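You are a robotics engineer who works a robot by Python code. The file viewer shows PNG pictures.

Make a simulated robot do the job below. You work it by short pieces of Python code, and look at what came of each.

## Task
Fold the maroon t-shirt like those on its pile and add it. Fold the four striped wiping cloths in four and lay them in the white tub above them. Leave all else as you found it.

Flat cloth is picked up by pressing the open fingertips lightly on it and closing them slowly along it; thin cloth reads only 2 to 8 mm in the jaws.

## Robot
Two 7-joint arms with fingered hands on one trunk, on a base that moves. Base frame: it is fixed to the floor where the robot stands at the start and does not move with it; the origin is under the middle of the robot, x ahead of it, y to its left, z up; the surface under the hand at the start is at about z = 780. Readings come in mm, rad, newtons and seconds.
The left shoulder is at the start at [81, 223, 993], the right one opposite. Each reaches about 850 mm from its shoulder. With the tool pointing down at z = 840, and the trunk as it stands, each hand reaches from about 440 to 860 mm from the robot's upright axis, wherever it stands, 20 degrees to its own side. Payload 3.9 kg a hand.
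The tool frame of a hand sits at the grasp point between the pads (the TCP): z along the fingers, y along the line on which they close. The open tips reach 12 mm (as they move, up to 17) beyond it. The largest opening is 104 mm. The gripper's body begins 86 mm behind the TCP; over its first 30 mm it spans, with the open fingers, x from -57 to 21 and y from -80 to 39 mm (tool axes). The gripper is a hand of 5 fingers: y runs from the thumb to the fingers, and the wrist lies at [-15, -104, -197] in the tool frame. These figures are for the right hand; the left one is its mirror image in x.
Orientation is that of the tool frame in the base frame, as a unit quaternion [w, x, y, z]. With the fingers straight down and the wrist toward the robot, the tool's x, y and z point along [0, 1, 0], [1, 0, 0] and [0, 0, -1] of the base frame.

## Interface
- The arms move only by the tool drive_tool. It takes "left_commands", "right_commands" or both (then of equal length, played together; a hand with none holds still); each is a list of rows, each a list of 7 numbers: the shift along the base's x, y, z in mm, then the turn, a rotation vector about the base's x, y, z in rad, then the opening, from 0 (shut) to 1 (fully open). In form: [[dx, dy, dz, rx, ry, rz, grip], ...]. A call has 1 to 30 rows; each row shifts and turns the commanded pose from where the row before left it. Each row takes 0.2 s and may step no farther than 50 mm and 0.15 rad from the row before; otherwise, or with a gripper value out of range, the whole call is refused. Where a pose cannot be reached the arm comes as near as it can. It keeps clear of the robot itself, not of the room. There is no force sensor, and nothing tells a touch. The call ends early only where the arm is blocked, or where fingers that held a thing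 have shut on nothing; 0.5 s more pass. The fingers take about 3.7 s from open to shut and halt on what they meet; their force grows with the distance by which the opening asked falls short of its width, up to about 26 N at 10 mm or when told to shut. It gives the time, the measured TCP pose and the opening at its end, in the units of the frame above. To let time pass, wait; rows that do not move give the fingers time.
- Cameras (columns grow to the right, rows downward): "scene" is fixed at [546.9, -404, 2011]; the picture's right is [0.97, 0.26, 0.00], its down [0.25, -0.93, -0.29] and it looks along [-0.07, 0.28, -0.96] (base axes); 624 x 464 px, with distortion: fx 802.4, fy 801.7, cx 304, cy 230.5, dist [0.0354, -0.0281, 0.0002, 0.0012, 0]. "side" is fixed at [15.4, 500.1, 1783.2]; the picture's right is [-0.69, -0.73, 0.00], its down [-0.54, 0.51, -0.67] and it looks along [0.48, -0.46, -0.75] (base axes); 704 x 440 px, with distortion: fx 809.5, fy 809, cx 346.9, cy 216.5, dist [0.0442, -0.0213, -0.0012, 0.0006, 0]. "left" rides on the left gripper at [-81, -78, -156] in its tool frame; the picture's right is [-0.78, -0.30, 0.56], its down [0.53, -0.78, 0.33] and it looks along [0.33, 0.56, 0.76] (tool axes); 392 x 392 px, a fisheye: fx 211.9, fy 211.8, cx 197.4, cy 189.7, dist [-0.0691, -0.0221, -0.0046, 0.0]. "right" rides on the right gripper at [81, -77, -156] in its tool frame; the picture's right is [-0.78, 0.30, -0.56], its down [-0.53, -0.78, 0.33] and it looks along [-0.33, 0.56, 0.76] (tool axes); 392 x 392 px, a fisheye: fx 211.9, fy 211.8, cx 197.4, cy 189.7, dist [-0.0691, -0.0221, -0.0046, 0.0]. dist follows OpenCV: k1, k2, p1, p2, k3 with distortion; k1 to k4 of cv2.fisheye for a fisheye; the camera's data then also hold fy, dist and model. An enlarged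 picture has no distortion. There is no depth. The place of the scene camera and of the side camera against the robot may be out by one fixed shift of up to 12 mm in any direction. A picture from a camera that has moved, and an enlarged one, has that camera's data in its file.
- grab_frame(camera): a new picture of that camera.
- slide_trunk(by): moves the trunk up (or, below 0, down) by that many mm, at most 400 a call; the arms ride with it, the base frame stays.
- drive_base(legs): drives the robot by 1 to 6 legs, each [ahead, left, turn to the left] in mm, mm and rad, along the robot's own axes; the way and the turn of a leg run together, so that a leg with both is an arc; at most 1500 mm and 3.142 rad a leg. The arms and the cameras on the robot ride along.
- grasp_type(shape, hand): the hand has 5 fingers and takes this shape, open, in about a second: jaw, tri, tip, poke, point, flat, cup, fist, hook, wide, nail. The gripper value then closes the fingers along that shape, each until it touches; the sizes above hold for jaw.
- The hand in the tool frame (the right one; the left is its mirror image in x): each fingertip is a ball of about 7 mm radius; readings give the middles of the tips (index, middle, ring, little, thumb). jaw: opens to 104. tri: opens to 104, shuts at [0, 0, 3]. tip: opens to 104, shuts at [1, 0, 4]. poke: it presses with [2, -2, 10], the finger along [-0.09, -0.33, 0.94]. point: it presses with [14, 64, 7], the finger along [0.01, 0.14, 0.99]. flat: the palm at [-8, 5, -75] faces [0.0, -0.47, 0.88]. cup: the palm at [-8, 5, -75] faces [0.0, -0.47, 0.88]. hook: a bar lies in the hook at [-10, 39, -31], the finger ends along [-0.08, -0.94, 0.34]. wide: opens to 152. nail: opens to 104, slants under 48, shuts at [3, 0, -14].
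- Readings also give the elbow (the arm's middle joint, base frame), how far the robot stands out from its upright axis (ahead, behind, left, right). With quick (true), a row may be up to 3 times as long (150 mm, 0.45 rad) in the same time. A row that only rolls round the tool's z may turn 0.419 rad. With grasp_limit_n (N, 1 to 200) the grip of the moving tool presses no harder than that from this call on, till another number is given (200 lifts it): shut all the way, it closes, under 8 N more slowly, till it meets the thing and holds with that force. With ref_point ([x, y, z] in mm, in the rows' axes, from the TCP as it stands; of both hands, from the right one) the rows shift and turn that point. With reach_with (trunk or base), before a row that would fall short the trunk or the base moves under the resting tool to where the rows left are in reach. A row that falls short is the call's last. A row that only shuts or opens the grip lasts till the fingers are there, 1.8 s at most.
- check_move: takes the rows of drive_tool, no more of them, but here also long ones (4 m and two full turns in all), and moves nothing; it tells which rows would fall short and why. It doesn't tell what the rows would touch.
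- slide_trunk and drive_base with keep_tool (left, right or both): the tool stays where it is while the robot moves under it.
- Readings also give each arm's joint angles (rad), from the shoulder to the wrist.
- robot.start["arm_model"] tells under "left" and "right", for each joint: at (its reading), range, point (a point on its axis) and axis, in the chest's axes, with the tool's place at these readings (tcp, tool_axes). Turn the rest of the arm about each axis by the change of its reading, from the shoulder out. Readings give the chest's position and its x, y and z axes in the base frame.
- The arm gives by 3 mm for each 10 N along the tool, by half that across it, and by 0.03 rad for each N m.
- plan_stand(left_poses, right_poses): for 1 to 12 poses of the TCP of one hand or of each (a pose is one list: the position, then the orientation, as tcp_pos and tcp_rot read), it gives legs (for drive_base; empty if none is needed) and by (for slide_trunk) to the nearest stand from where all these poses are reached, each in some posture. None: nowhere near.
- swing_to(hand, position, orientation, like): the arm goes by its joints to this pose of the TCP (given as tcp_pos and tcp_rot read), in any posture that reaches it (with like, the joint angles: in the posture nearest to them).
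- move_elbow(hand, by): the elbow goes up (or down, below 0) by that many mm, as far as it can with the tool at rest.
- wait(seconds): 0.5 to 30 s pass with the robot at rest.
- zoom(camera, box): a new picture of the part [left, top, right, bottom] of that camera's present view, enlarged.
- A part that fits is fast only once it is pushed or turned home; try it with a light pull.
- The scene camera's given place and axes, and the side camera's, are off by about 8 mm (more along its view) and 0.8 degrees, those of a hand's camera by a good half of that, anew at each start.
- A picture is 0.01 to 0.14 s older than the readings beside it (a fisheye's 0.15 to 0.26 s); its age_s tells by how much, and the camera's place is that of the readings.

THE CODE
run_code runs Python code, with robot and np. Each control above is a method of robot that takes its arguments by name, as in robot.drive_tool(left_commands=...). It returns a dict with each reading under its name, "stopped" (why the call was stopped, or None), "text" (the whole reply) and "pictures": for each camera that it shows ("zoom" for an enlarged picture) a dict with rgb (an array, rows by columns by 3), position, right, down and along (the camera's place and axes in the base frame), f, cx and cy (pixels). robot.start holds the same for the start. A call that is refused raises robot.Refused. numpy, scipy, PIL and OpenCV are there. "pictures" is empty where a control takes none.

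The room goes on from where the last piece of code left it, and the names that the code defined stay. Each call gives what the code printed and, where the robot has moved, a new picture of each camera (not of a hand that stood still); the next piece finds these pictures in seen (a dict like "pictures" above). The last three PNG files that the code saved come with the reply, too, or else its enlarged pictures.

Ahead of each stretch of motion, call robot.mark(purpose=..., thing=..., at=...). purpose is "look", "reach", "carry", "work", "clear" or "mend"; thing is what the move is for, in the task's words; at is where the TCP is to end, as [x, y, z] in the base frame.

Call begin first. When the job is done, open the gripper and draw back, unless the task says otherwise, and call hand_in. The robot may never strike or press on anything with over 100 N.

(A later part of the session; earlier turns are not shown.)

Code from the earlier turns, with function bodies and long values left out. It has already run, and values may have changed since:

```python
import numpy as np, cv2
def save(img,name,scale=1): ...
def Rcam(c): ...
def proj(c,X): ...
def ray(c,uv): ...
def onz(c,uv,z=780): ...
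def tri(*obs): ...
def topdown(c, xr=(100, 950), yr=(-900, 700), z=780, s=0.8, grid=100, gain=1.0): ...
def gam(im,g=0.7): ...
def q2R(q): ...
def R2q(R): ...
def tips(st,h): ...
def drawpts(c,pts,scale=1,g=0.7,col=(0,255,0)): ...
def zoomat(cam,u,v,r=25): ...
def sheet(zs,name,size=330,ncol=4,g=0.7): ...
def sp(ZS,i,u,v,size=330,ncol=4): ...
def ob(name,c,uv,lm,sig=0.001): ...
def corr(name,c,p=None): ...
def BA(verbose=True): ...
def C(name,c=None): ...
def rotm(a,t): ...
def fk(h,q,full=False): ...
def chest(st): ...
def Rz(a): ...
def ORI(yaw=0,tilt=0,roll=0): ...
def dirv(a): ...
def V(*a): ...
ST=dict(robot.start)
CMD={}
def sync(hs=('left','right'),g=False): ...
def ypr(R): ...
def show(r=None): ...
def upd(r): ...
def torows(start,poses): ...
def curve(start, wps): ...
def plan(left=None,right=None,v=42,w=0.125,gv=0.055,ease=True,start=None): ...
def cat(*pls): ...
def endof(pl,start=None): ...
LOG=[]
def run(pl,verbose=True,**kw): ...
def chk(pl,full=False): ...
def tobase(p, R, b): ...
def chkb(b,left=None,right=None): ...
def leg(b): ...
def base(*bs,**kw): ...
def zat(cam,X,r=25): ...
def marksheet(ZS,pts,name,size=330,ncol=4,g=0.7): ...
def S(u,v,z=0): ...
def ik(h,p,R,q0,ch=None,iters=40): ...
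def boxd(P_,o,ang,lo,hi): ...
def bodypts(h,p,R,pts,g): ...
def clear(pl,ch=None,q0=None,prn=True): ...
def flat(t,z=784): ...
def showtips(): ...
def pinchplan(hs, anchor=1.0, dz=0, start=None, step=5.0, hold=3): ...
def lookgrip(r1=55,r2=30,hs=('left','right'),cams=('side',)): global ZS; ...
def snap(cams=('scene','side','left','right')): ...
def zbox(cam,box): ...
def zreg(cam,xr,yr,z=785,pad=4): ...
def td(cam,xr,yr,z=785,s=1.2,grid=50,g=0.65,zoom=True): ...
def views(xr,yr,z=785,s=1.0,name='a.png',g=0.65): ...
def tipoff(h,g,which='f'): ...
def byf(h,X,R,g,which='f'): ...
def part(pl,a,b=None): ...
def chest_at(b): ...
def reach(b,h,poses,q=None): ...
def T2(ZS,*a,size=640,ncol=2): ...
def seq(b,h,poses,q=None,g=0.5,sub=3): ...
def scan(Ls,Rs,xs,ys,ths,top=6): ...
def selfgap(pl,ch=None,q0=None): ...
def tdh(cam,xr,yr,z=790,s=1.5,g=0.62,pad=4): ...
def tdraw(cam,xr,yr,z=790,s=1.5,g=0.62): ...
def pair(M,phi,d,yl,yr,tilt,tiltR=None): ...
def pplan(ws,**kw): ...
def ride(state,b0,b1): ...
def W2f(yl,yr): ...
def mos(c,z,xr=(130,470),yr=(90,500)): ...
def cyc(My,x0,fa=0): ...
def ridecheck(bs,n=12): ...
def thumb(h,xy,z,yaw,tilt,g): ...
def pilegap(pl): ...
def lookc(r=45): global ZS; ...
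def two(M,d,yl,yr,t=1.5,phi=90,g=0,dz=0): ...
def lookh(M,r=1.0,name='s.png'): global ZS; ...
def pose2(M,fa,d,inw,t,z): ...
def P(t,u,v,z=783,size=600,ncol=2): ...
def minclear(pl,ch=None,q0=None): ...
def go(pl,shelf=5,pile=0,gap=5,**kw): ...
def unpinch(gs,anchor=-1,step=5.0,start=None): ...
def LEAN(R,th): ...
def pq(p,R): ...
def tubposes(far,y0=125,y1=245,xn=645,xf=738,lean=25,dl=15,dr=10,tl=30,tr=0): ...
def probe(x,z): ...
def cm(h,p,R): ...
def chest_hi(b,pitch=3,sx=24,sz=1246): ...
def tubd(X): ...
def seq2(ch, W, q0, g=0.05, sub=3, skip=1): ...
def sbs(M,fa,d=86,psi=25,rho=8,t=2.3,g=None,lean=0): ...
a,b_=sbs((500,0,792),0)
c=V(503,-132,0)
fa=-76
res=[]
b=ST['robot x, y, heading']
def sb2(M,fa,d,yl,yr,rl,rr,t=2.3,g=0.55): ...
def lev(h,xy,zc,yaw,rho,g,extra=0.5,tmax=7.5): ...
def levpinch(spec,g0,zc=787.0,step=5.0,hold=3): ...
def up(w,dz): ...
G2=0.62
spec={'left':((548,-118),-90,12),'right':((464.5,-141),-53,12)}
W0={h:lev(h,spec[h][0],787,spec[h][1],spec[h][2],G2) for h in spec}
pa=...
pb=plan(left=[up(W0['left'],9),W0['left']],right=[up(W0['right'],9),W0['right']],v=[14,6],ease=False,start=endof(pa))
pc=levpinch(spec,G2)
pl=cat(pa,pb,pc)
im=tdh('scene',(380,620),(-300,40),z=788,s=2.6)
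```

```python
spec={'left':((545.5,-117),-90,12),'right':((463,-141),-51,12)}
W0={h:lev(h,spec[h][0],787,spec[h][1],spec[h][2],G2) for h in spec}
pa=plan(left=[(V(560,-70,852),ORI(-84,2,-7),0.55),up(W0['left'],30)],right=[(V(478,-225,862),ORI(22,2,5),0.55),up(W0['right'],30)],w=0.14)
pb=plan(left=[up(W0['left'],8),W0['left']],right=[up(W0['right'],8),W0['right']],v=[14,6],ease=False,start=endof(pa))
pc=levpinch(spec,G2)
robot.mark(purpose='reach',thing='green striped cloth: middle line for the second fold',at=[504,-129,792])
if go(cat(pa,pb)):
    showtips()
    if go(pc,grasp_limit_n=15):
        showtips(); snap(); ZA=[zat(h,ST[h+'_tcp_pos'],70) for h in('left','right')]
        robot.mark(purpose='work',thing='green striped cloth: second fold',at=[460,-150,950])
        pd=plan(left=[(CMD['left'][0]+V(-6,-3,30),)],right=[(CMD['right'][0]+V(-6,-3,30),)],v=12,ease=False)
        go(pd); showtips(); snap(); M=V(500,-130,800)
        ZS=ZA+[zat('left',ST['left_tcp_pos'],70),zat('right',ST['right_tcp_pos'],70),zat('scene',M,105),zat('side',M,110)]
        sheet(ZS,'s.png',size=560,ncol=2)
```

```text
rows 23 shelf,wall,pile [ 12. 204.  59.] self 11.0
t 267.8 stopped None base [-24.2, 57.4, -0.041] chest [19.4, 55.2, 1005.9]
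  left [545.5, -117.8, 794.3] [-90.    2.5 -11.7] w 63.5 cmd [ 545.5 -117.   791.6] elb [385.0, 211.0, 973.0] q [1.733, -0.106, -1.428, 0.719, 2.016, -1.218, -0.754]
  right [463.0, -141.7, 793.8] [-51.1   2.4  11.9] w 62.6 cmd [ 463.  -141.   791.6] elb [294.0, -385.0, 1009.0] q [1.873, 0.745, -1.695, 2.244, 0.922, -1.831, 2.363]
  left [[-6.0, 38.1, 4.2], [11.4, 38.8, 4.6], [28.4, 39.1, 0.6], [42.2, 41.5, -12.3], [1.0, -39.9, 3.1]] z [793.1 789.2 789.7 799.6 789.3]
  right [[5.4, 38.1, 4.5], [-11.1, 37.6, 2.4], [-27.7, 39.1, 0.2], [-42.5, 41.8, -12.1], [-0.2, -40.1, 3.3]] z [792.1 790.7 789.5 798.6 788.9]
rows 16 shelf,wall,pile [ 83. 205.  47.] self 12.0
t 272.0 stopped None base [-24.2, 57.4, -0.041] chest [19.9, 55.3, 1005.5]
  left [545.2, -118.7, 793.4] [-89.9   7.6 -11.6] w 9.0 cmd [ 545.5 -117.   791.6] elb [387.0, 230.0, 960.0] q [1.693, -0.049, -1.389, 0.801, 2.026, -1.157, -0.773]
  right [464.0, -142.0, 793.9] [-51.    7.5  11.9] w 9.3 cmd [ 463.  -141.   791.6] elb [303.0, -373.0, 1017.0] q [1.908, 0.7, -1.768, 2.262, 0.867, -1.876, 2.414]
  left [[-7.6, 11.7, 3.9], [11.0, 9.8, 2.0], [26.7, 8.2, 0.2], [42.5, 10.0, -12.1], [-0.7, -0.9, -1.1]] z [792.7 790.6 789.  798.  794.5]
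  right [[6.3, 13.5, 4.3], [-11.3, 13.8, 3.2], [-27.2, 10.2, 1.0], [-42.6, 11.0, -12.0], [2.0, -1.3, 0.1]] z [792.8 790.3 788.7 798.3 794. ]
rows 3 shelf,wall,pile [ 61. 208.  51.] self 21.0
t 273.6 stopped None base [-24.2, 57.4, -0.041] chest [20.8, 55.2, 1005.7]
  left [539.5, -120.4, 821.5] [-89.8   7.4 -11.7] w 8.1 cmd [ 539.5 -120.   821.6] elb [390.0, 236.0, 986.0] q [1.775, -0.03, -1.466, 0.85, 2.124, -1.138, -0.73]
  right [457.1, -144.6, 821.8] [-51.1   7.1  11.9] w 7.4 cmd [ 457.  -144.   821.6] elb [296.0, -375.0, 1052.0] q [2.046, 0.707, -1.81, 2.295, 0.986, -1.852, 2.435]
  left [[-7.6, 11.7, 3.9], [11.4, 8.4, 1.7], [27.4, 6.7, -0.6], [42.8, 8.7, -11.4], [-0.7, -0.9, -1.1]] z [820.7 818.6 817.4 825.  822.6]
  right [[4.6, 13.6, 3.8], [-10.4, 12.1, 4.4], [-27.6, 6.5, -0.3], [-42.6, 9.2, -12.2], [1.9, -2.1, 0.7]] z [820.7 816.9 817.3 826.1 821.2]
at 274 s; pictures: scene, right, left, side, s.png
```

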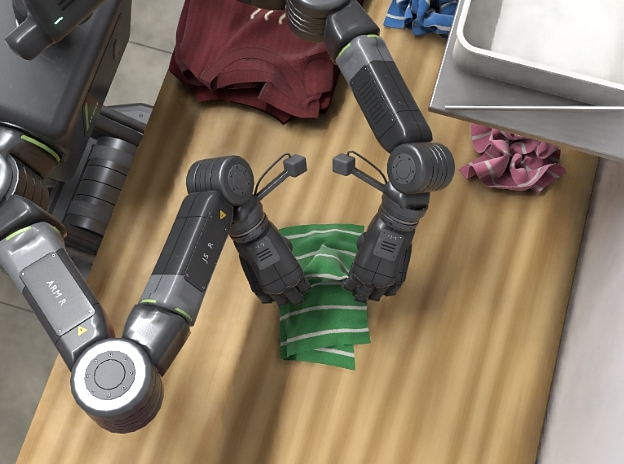

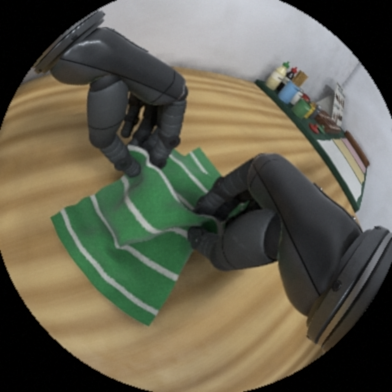

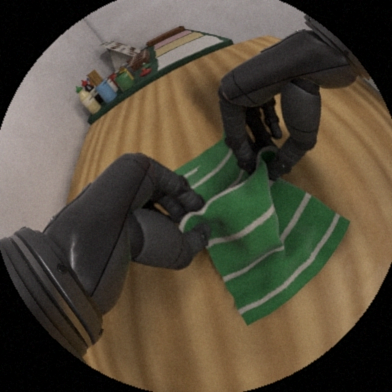

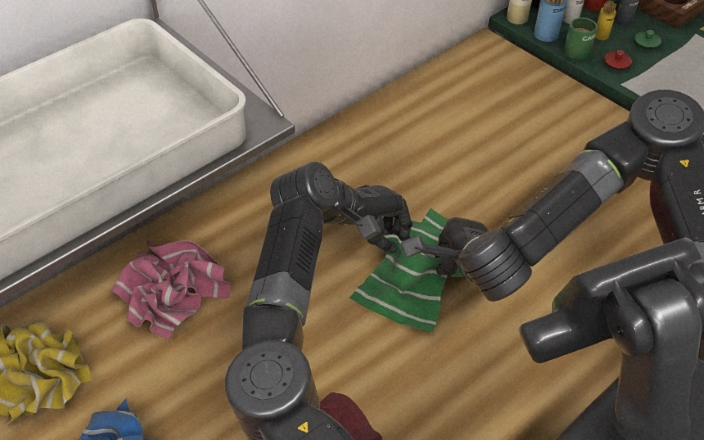

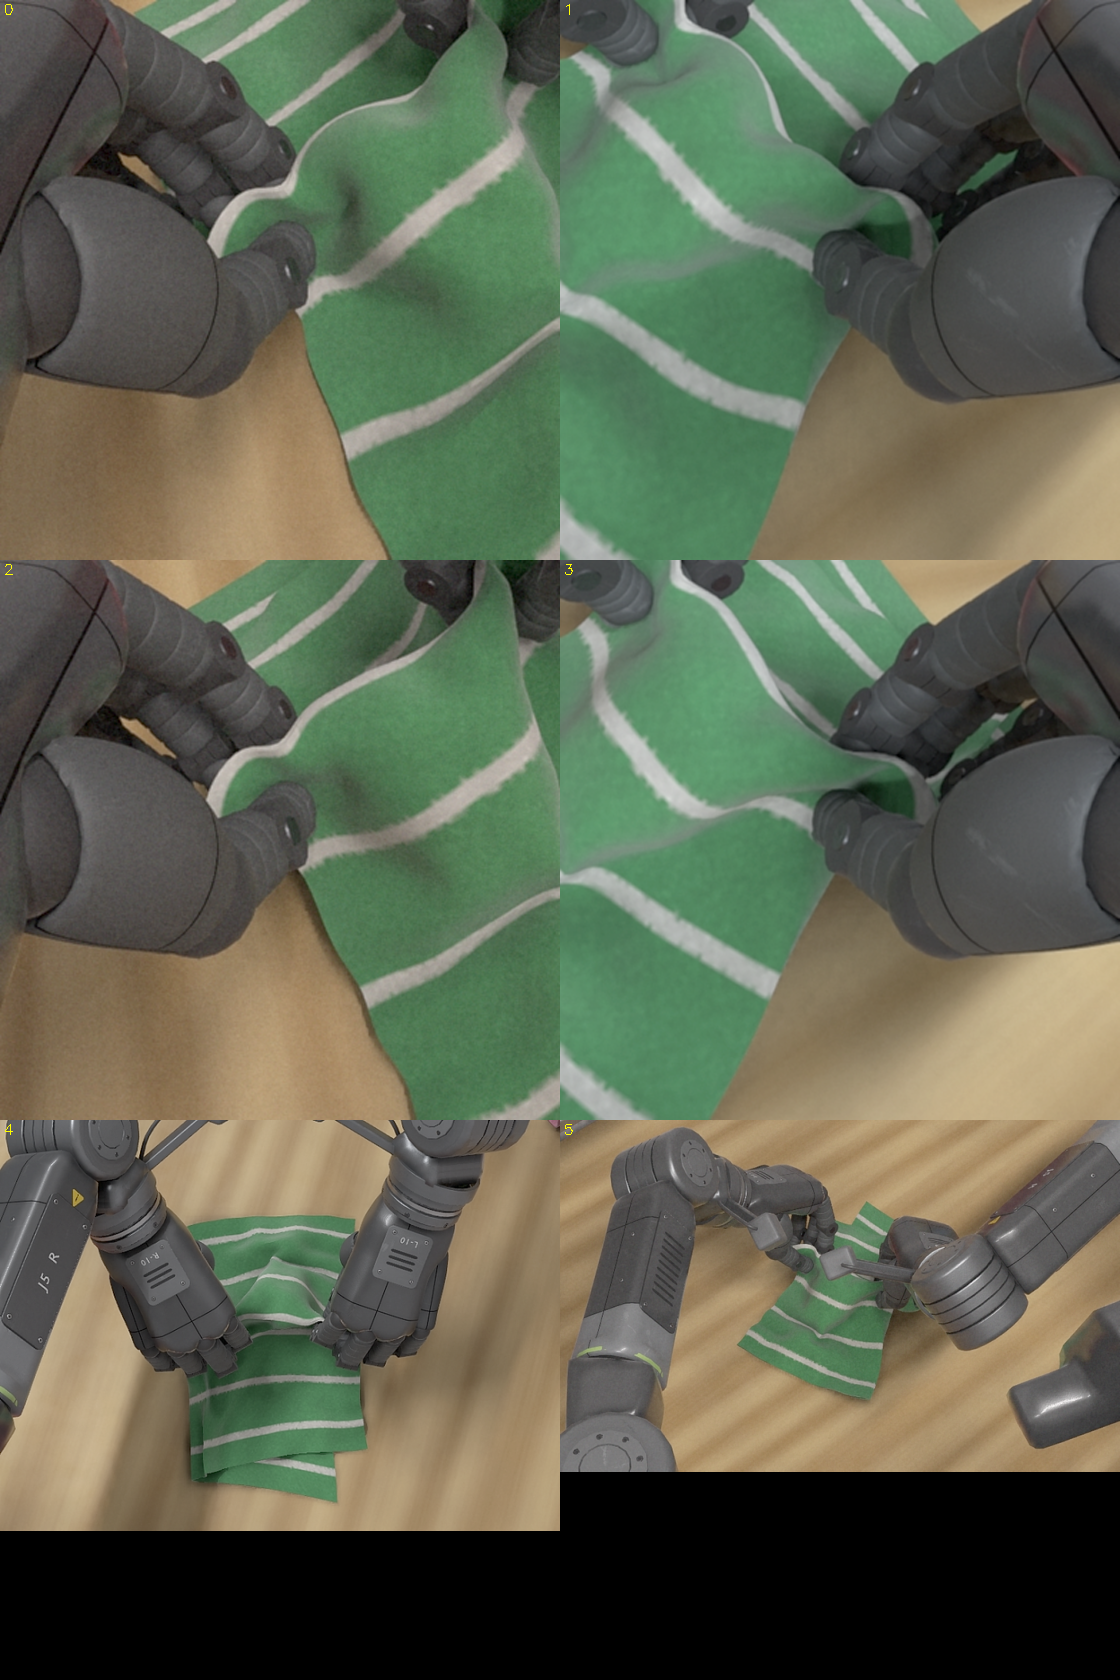

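```python
def H(M,fa,t=7,lean=0,d=86,g=0,psi=20,rho=12): return sbs(M,fa,d=d,psi=psi,rho=rho,t=t,g=g,lean=lean)
ws=[H((470,-138,905),-66),H((450,-90,985),-38),H((440,25,1040),-2)]
pl=pplan(ws,v=[28,36,40],w=0.12)
if go(pl):
    snap(); M=V(440,25,980)
    ZS=[zat('left',M,90),zat('right',M,90),zat('scene',M,80),zat('side',M,85)]
    robot.mark(purpose='carry',thing='folded green cloth to the white tub',at=[725,185,1168])
    r=upd(robot.slide_trunk(by=250)); sync(); print(r['stopped']); show(); print(ST['chest axes'],ST['trunk travel left (down, up)'],ST['stands out'])
    sheet(ZS,'s.png',size=640,ncol=2)
```

```text
rows 14 shelf,wall,pile [-17. 218.  79.] self 18.0
NOT RUN: clearance {'left': array([3, 0, 0]), 'right': array([13, 13,  0])}
at 274 s; pictures: scene, side
```

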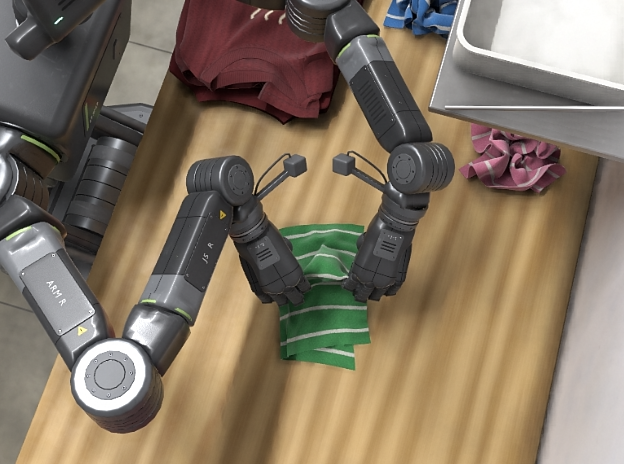

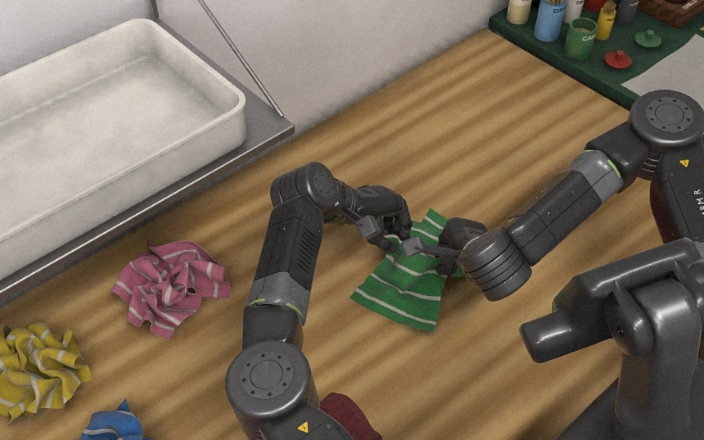

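```python
ws=[H((472,-144,868),-60),H((455,-125,940),-42),H((446,-60,1000),-20),H((440,25,1040),-2)]
pl=pplan(ws,v=[26,34,38,38],w=0.125)
if go(pl):
    snap(); M=V(440,25,980)
    ZS=[zat('left',M,90),zat('right',M,90),zat('scene',M,80),zat('side',M,85)]
    robot.mark(purpose='carry',thing='folded green cloth to the white tub',at=[725,185,1168])
    r=upd(robot.slide_trunk(by=250)); sync(); print(r['stopped']); show(); print(ST['chest axes'],ST['trunk travel left (down, up)'],ST['stands out'])
    sheet(ZS,'s.png',size=640,ncol=2)
```

```text
rows 12 shelf,wall,pile [ 17. 224.  77.] self 19.0
t 277.5 stopped None base [-24.2, 57.4, -0.041] chest [20.4, 56.2, 1003.9]
  left [441.2, 67.6, 1039.7] [-22.    6.7 -11.9] w 8.1 cmd [ 441.5   68.  1040. ] elb [254.0, 455.0, 1197.0] q [2.672, 0.656, -1.789, 2.007, 1.737, -1.021, 1.152]
  right [439.9, -19.3, 1040.4] [18.2  7.1 12. ] w 7.4 cmd [ 438.5  -18.  1040. ] elb [253.0, -389.0, 1126.0] q [2.358, 0.766, -1.419, 2.033, 1.611, -1.271, 1.093]
None
t 281.6 stopped None base [-24.2, 57.4, -0.041] chest [-50.1, 59.1, 1265.1]
  left [441.4, 66.9, 1290.0] [-22.1   7.1 -11.9] w 8.1 cmd [ 441.4   66.9 1290. ] elb [278.0, 433.0, 1337.0] q [1.799, 0.574, -1.194, 1.831, 1.372, -1.395, 1.005]
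  right [439.9, -18.5, 1289.6] [18.   6.9 12. ] w 7.4 cmd [ 439.9  -18.5 1289.6] elb [248.0, -350.0, 1302.0] q [1.665, 0.614, -1.014, 1.85, 1.339, -1.499, 0.911]
[[0.9993, -0.0376, -0.0028], [0.0376, 0.9993, 0.0], [0.0028, -0.0001, 1.0]] [-378.0, 13.0] [520.0, 310.0, 460.0, 470.0]
at 282 s; pictures: scene, right, left, side, s.png
```

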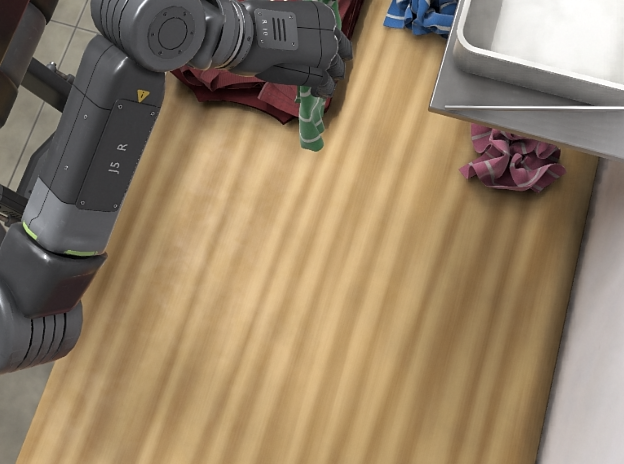

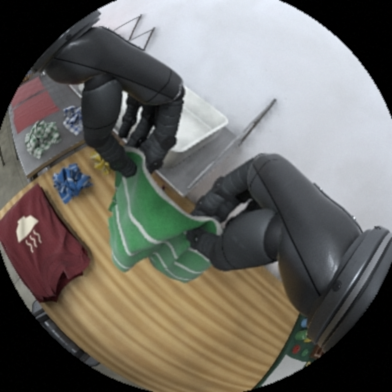

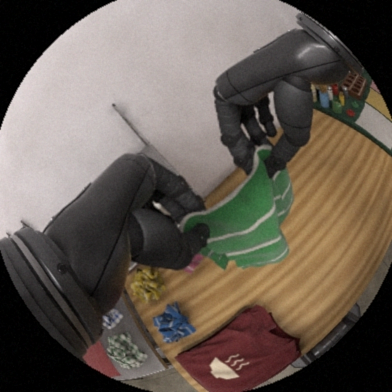

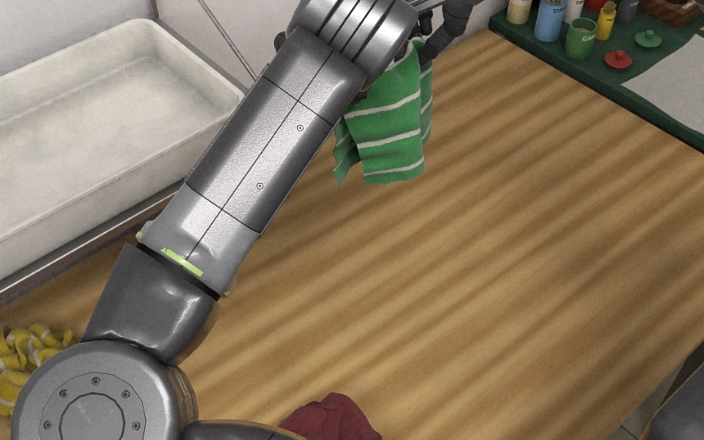

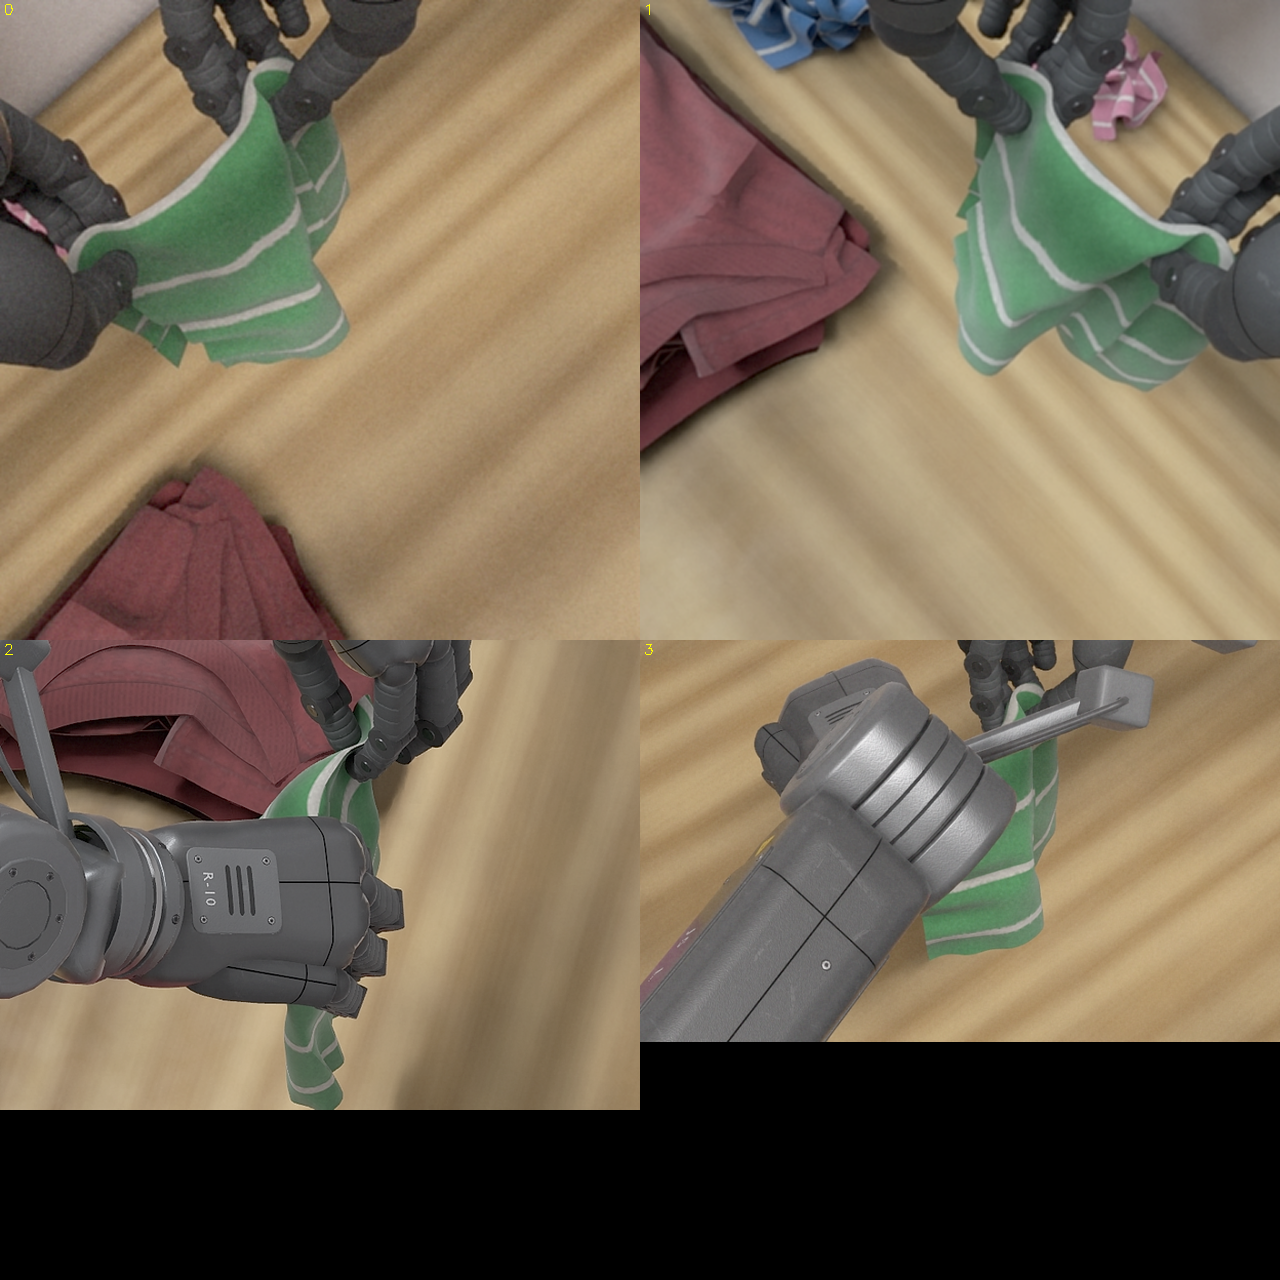

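```python
ZS=[zbox('scene',[0,20,200,330]),zat('left',V(150,-100,300),50),zat('right',V(150,300,300),55),zbox('side',[560,300,704,440])]
sheet(ZS,'s.png',size=700,ncol=2,g=0.55)
for r in LOG[-12:]: print(r.get('t'),list(r.get('pictures',{}).keys()))
c0=C('scene')
for uv in[(82,301),(60,296),(33,262),(140,105),(88,104)]:
    print(uv,[onz(c0,np.array(uv,float),z).round() for z in(150,250,350)])
```

```text
239.8 []
243.9 []
249.4 []
251.6 []
253.7 []
255.8 []
258.4 []
262.8 []
267.8 []
272.0 []
273.6 []
277.5 []
(82, 301) [array([ -75., -172.,  150.]), array([ -41., -185.,  250.]), array([  -8., -198.,  350.])]
(60, 296) [array([-129., -174.,  150.]), array([ -93., -186.,  250.]), array([ -57., -199.,  350.])]
(33, 262) [array([-220., -111.,  150.]), array([-179., -127.,  250.]), array([-138., -143.,  350.])]
(140, 105) [array([-97., 347., 150.]), array([-63., 307., 250.]), array([-28., 266., 350.])]
(88, 104) [array([-227.,  317.,  150.]), array([-185.,  278.,  250.]), array([-144.,  239.,  350.])]
at 282 s; pictures: s.png
```

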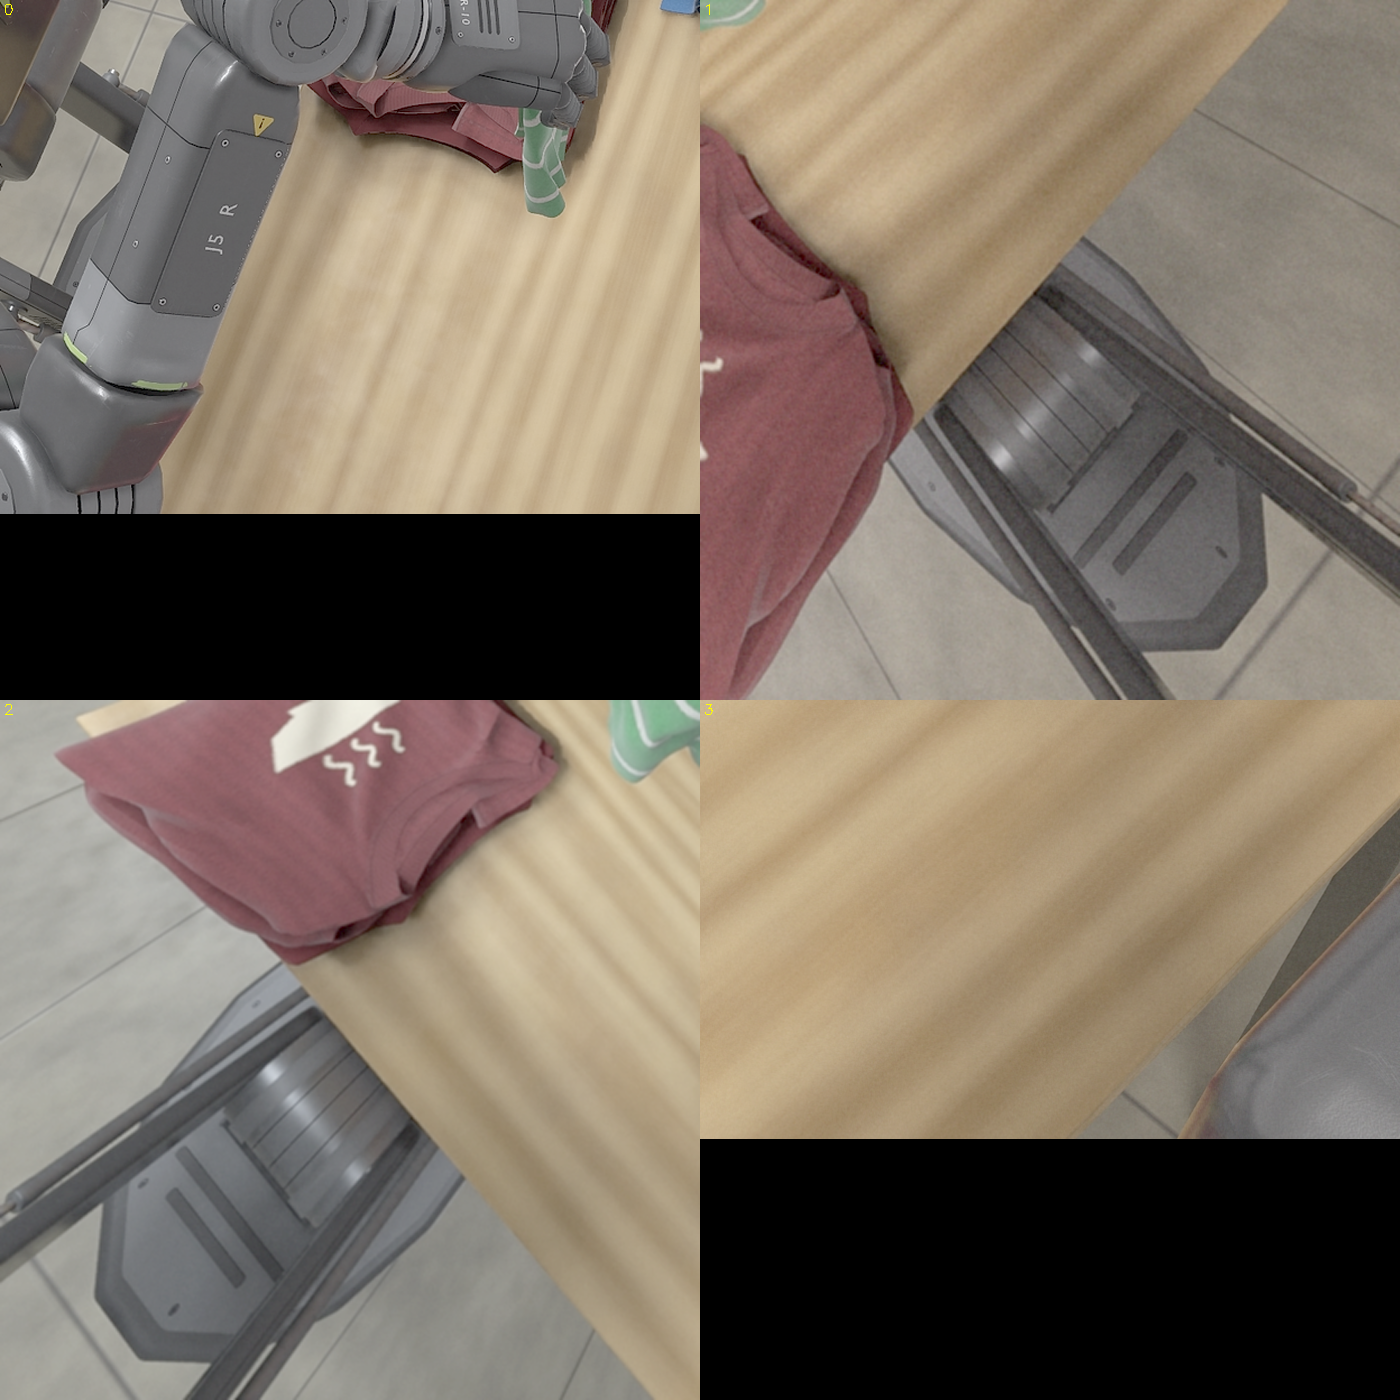

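```python
def tubgap(pl):
    out=[]
    for h in pl:
        q=ST[h+'_joint angles']; d=[]
        for p,R,g in pl[h]:
            q,ep,er,pts=ik(h,p,R,q); X,r=bodypts(h,p,R,pts,g); d.append((tubd(X)[0]-r).min())
        out.append((round(min(d)),int(np.argmin(d))))
    return out
ridecheck([(68,188,-0.02)])
st=ride(CMD,ST['robot x, y, heading'],(68,188,-0.02))
base((68,188,-0.02))
print(ST['stands out'])
```

```text
shelf clearance [82. 80.] {'left': (array([ 533.,  207., 1290.]), array([-20.9,   7.1, -11.9])), 'right': (array([ 534.,  122., 1290.]), array([19.2,  6.9, 12. ]))}
t 284.2 stopped None base [67.0, 191.8, -0.018] chest [40.9, 189.0, 1265.0]
  left [531.8, 207.6, 1289.9] [-20.9   7.1 -11.9] w 8.1 cmd [ 531.8  207.6 1289.9] elb [361.0, 570.0, 1337.0] q [1.801, 0.576, -1.194, 1.833, 1.374, -1.396, 1.005]
  right [532.0, 121.2, 1289.8] [19.3  6.9 11.9] w 7.4 cmd [ 532.   121.2 1289.8] elb [347.0, -214.0, 1302.0] q [1.667, 0.614, -1.014, 1.852, 1.34, -1.499, 0.913]
[520.0, 310.0, 460.0, 470.0]
at 284 s; pictures: scene, right, left, side
```

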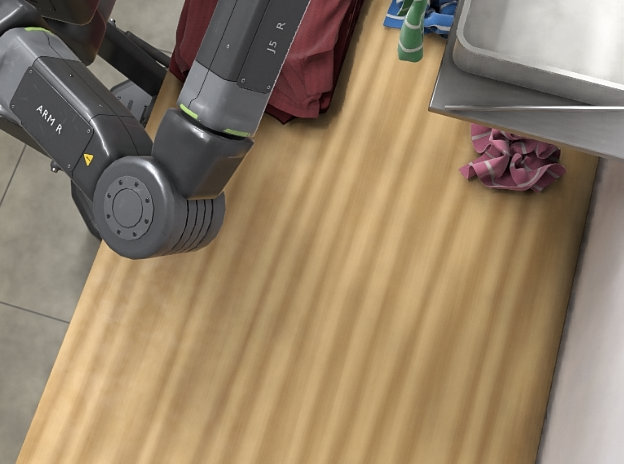

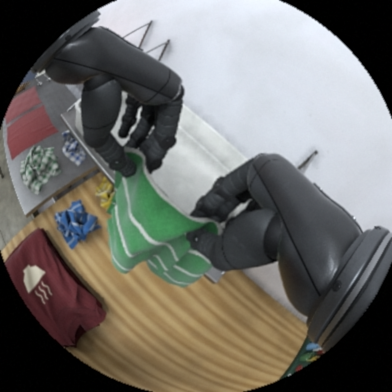

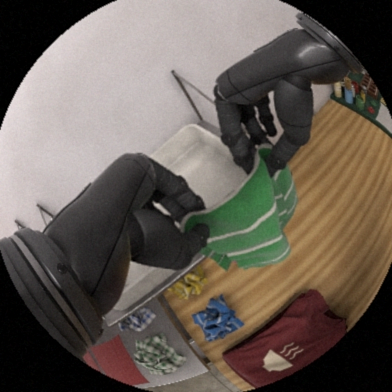

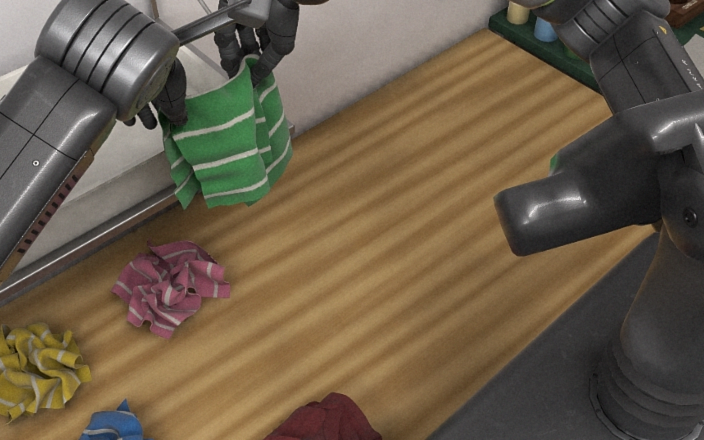

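```python
pl=pplan([H((556,208,1280),-2,d=100,psi=12,rho=12,t=6)],v=18)
if go(pl):
    showtips(); snap(); M=V(556,208,1225)
    ZS=[zat('left',M,90),zat('right',M,90),zat('side',M,95),zat('scene',V(556,160,1180),60)]
    sheet(ZS,'s.png',size=700,ncol=2)
```

```text
rows 5 shelf,wall,pile [128. 278. 383.] self 4.0
NOT RUN: clearance {'left': array([4, 4, 4]), 'right': array([4, 4, 4])}
at 285 s; pictures: scene, side
```

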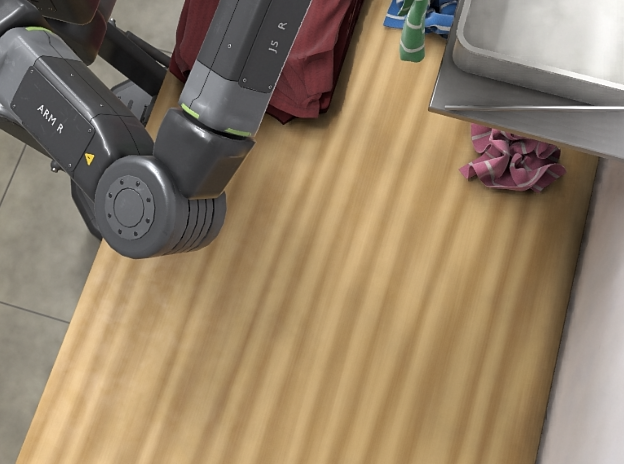

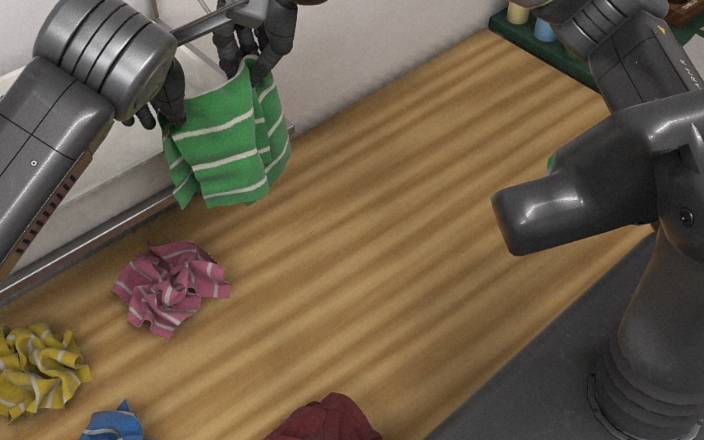

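```python
pl=pplan([H((556,208,1280),-2,d=100,psi=14,rho=12,t=6)],v=18)
if go(pl):
    showtips(); snap(); M=V(556,208,1225)
    ZS=[zat('left',M,90),zat('right',M,90),zat('side',M,95),zat('scene',V(556,160,1180),60)]
    sheet(ZS,'s.png',size=700,ncol=2)
```

```text
rows 5 shelf,wall,pile [128. 277. 382.] self 11.0
t 286.4 stopped None base [66.9, 191.6, -0.018] chest [41.0, 189.4, 1265.0]
  left [557.8, 256.8, 1279.6] [-16.3   6.2 -12.1] w 8.1 cmd [ 557.7  258.  1280. ] elb [347.0, 596.0, 1323.9] q [1.765, 0.67, -1.19, 1.806, 1.365, -1.398, 0.953]
  right [554.8, 160.4, 1279.4] [12.2  6.2 12.4] w 7.4 cmd [ 554.3  158.  1280. ] elb [368.0, -175.0, 1309.0] q [1.686, 0.48, -1.087, 1.772, 1.216, -1.527, 1.068]
  left [[-6.2, 12.5, 3.7], [11.3, 9.6, 1.7], [27.4, 6.7, -0.6], [42.8, 8.7, -11.4], [-0.1, -1.4, -0.5]] z [1278.6 1276.6 1275.2 1282.7 1280. ]
  right [[5.5, 13.1, 3.6], [-10.1, 10.3, 3.3], [-27.6, 6.5, -0.3], [-42.6, 9.2, -12.2], [1.6, -1.8, 0.9]] z [1278.5 1275.2 1274.5 1283.1 1278.7]
at 287 s; pictures: scene, right, left, side, s.png
```

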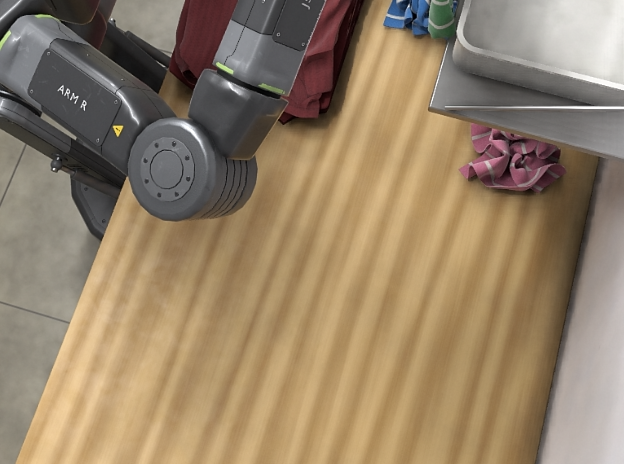

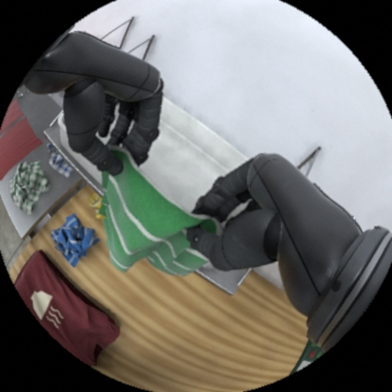

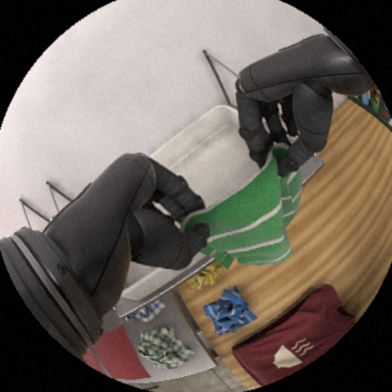

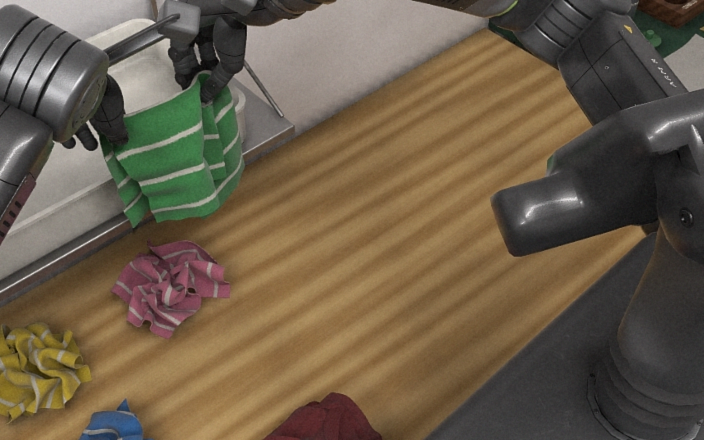

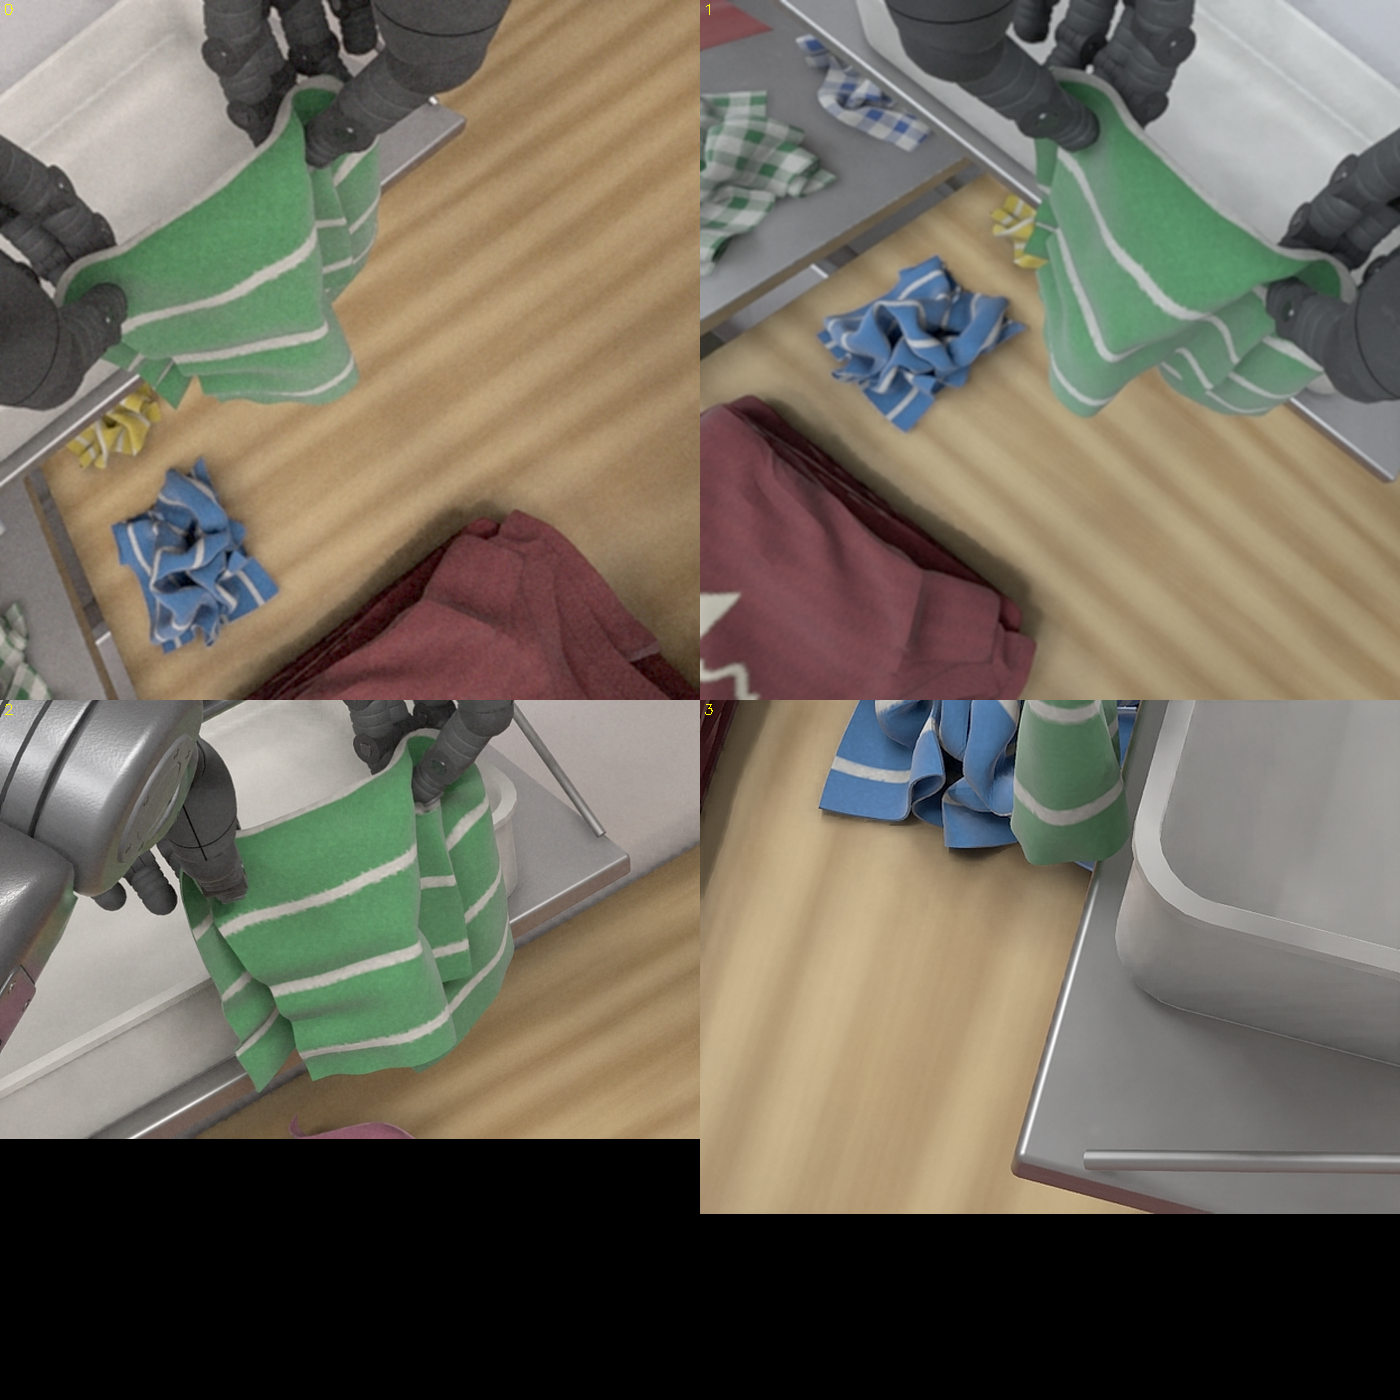

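```python
k=dict(size=700)
print('corner',T2(ZS,(0,178,409),(2,260,1092),**k),T2(ZS,(0,216,402),(2,314,1081),**k))
def HT(x,y,z,t): return H((x,y,z),-2,d=97,psi=15,rho=12,t=t)
ws=[HT(610,210,1275,6),HT(665,209,1256,6),HT(712,208,1222,4),HT(740,207,1168,1)]
pl=pplan(ws,v=[30,30,26,20]); print('tub',tubgap(pl))
if min(t[0] for t in tubgap(pl))>3 and go(pl):
    showtips(); snap(); M=V(690,207,1150)
    ZS=[zat('left',M,90),zat('right',M,90),zat('side',M,100),zat('scene',V(700,150,1150),85)]
    sheet(ZS,'s.png',size=700,ncol=2)
```

```text
corner (array([ 550.3,  271.4, 1166.9]), [0.4, 0.4]) (array([ 538.9,  252.2, 1168.8]), [1.3, 1.3])
tub [(21, 10), (20, 10)]
rows 11 shelf,wall,pile [ 14.  89. 367.] self 4.0
NOT RUN: clearance {'left': array([10, 10, 10]), 'right': array([10, 10, 10])}
at 287 s; pictures: scene, side
```

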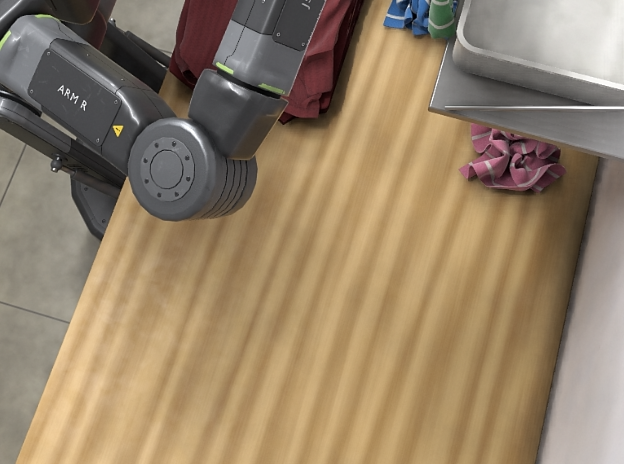

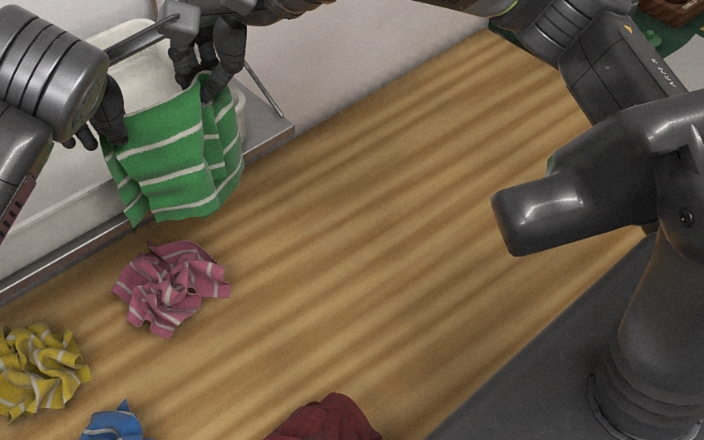

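```python
def HT(x,y,z,t,g=0,d=97): return H((x,y,z),-2,d=d,psi=17,rho=12,t=t,g=g)
ws=[HT(610,210,1275,6),HT(665,209,1256,6),HT(712,208,1222,4),HT(740,207,1168,1)]
pl=pplan(ws,v=[30,30,26,20]); print('tub',tubgap(pl))
if min(t[0] for t in tubgap(pl))>3 and go(pl):
    showtips(); snap(); M=V(690,207,1150)
    ZS=[zat('left',M,90),zat('right',M,90),zat('side',M,100),zat('scene',V(700,150,1150),85)]
    sheet(ZS,'s.png',size=700,ncol=2)
```

```text
tub [(19, 10), (19, 10)]
rows 11 shelf,wall,pile [ 14.  87. 367.] self 11.0
t 289.6 stopped None base [66.9, 191.6, -0.018] chest [42.6, 189.3, 1262.7]
  left [742.2, 255.4, 1166.9] [-19.1   1.3 -12. ] w 8.1 cmd [ 741.7  255.5 1168. ] elb [401.0, 490.0, 1277.0] q [1.595, 0.318, -1.241, 0.918, 1.379, -1.152, 0.328]
  right [738.7, 160.6, 1168.1] [15.2  1.1 12.2] w 7.1 cmd [ 738.3  158.5 1168. ] elb [400.0, -78.1, 1270.0] q [1.569, 0.171, -1.154, 0.867, 1.218, -1.19, 0.44]
  left [[-6.2, 12.5, 3.7], [11.3, 9.6, 1.7], [27.4, 6.7, -0.6], [42.8, 8.7, -11.4], [-0.1, -1.4, -0.5]] z [1164.9 1163.1 1161.9 1169.3 1167.4]
  right [[5.2, 12.9, 4.0], [-10.1, 10.3, 3.3], [-27.6, 6.5, -0.3], [-42.6, 9.2, -12.2], [1.6, -1.8, 0.9]] z [1165.5 1162.9 1162.7 1171.2 1167.5]
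at 290 s; pictures: scene, right, left, side, s.png
```

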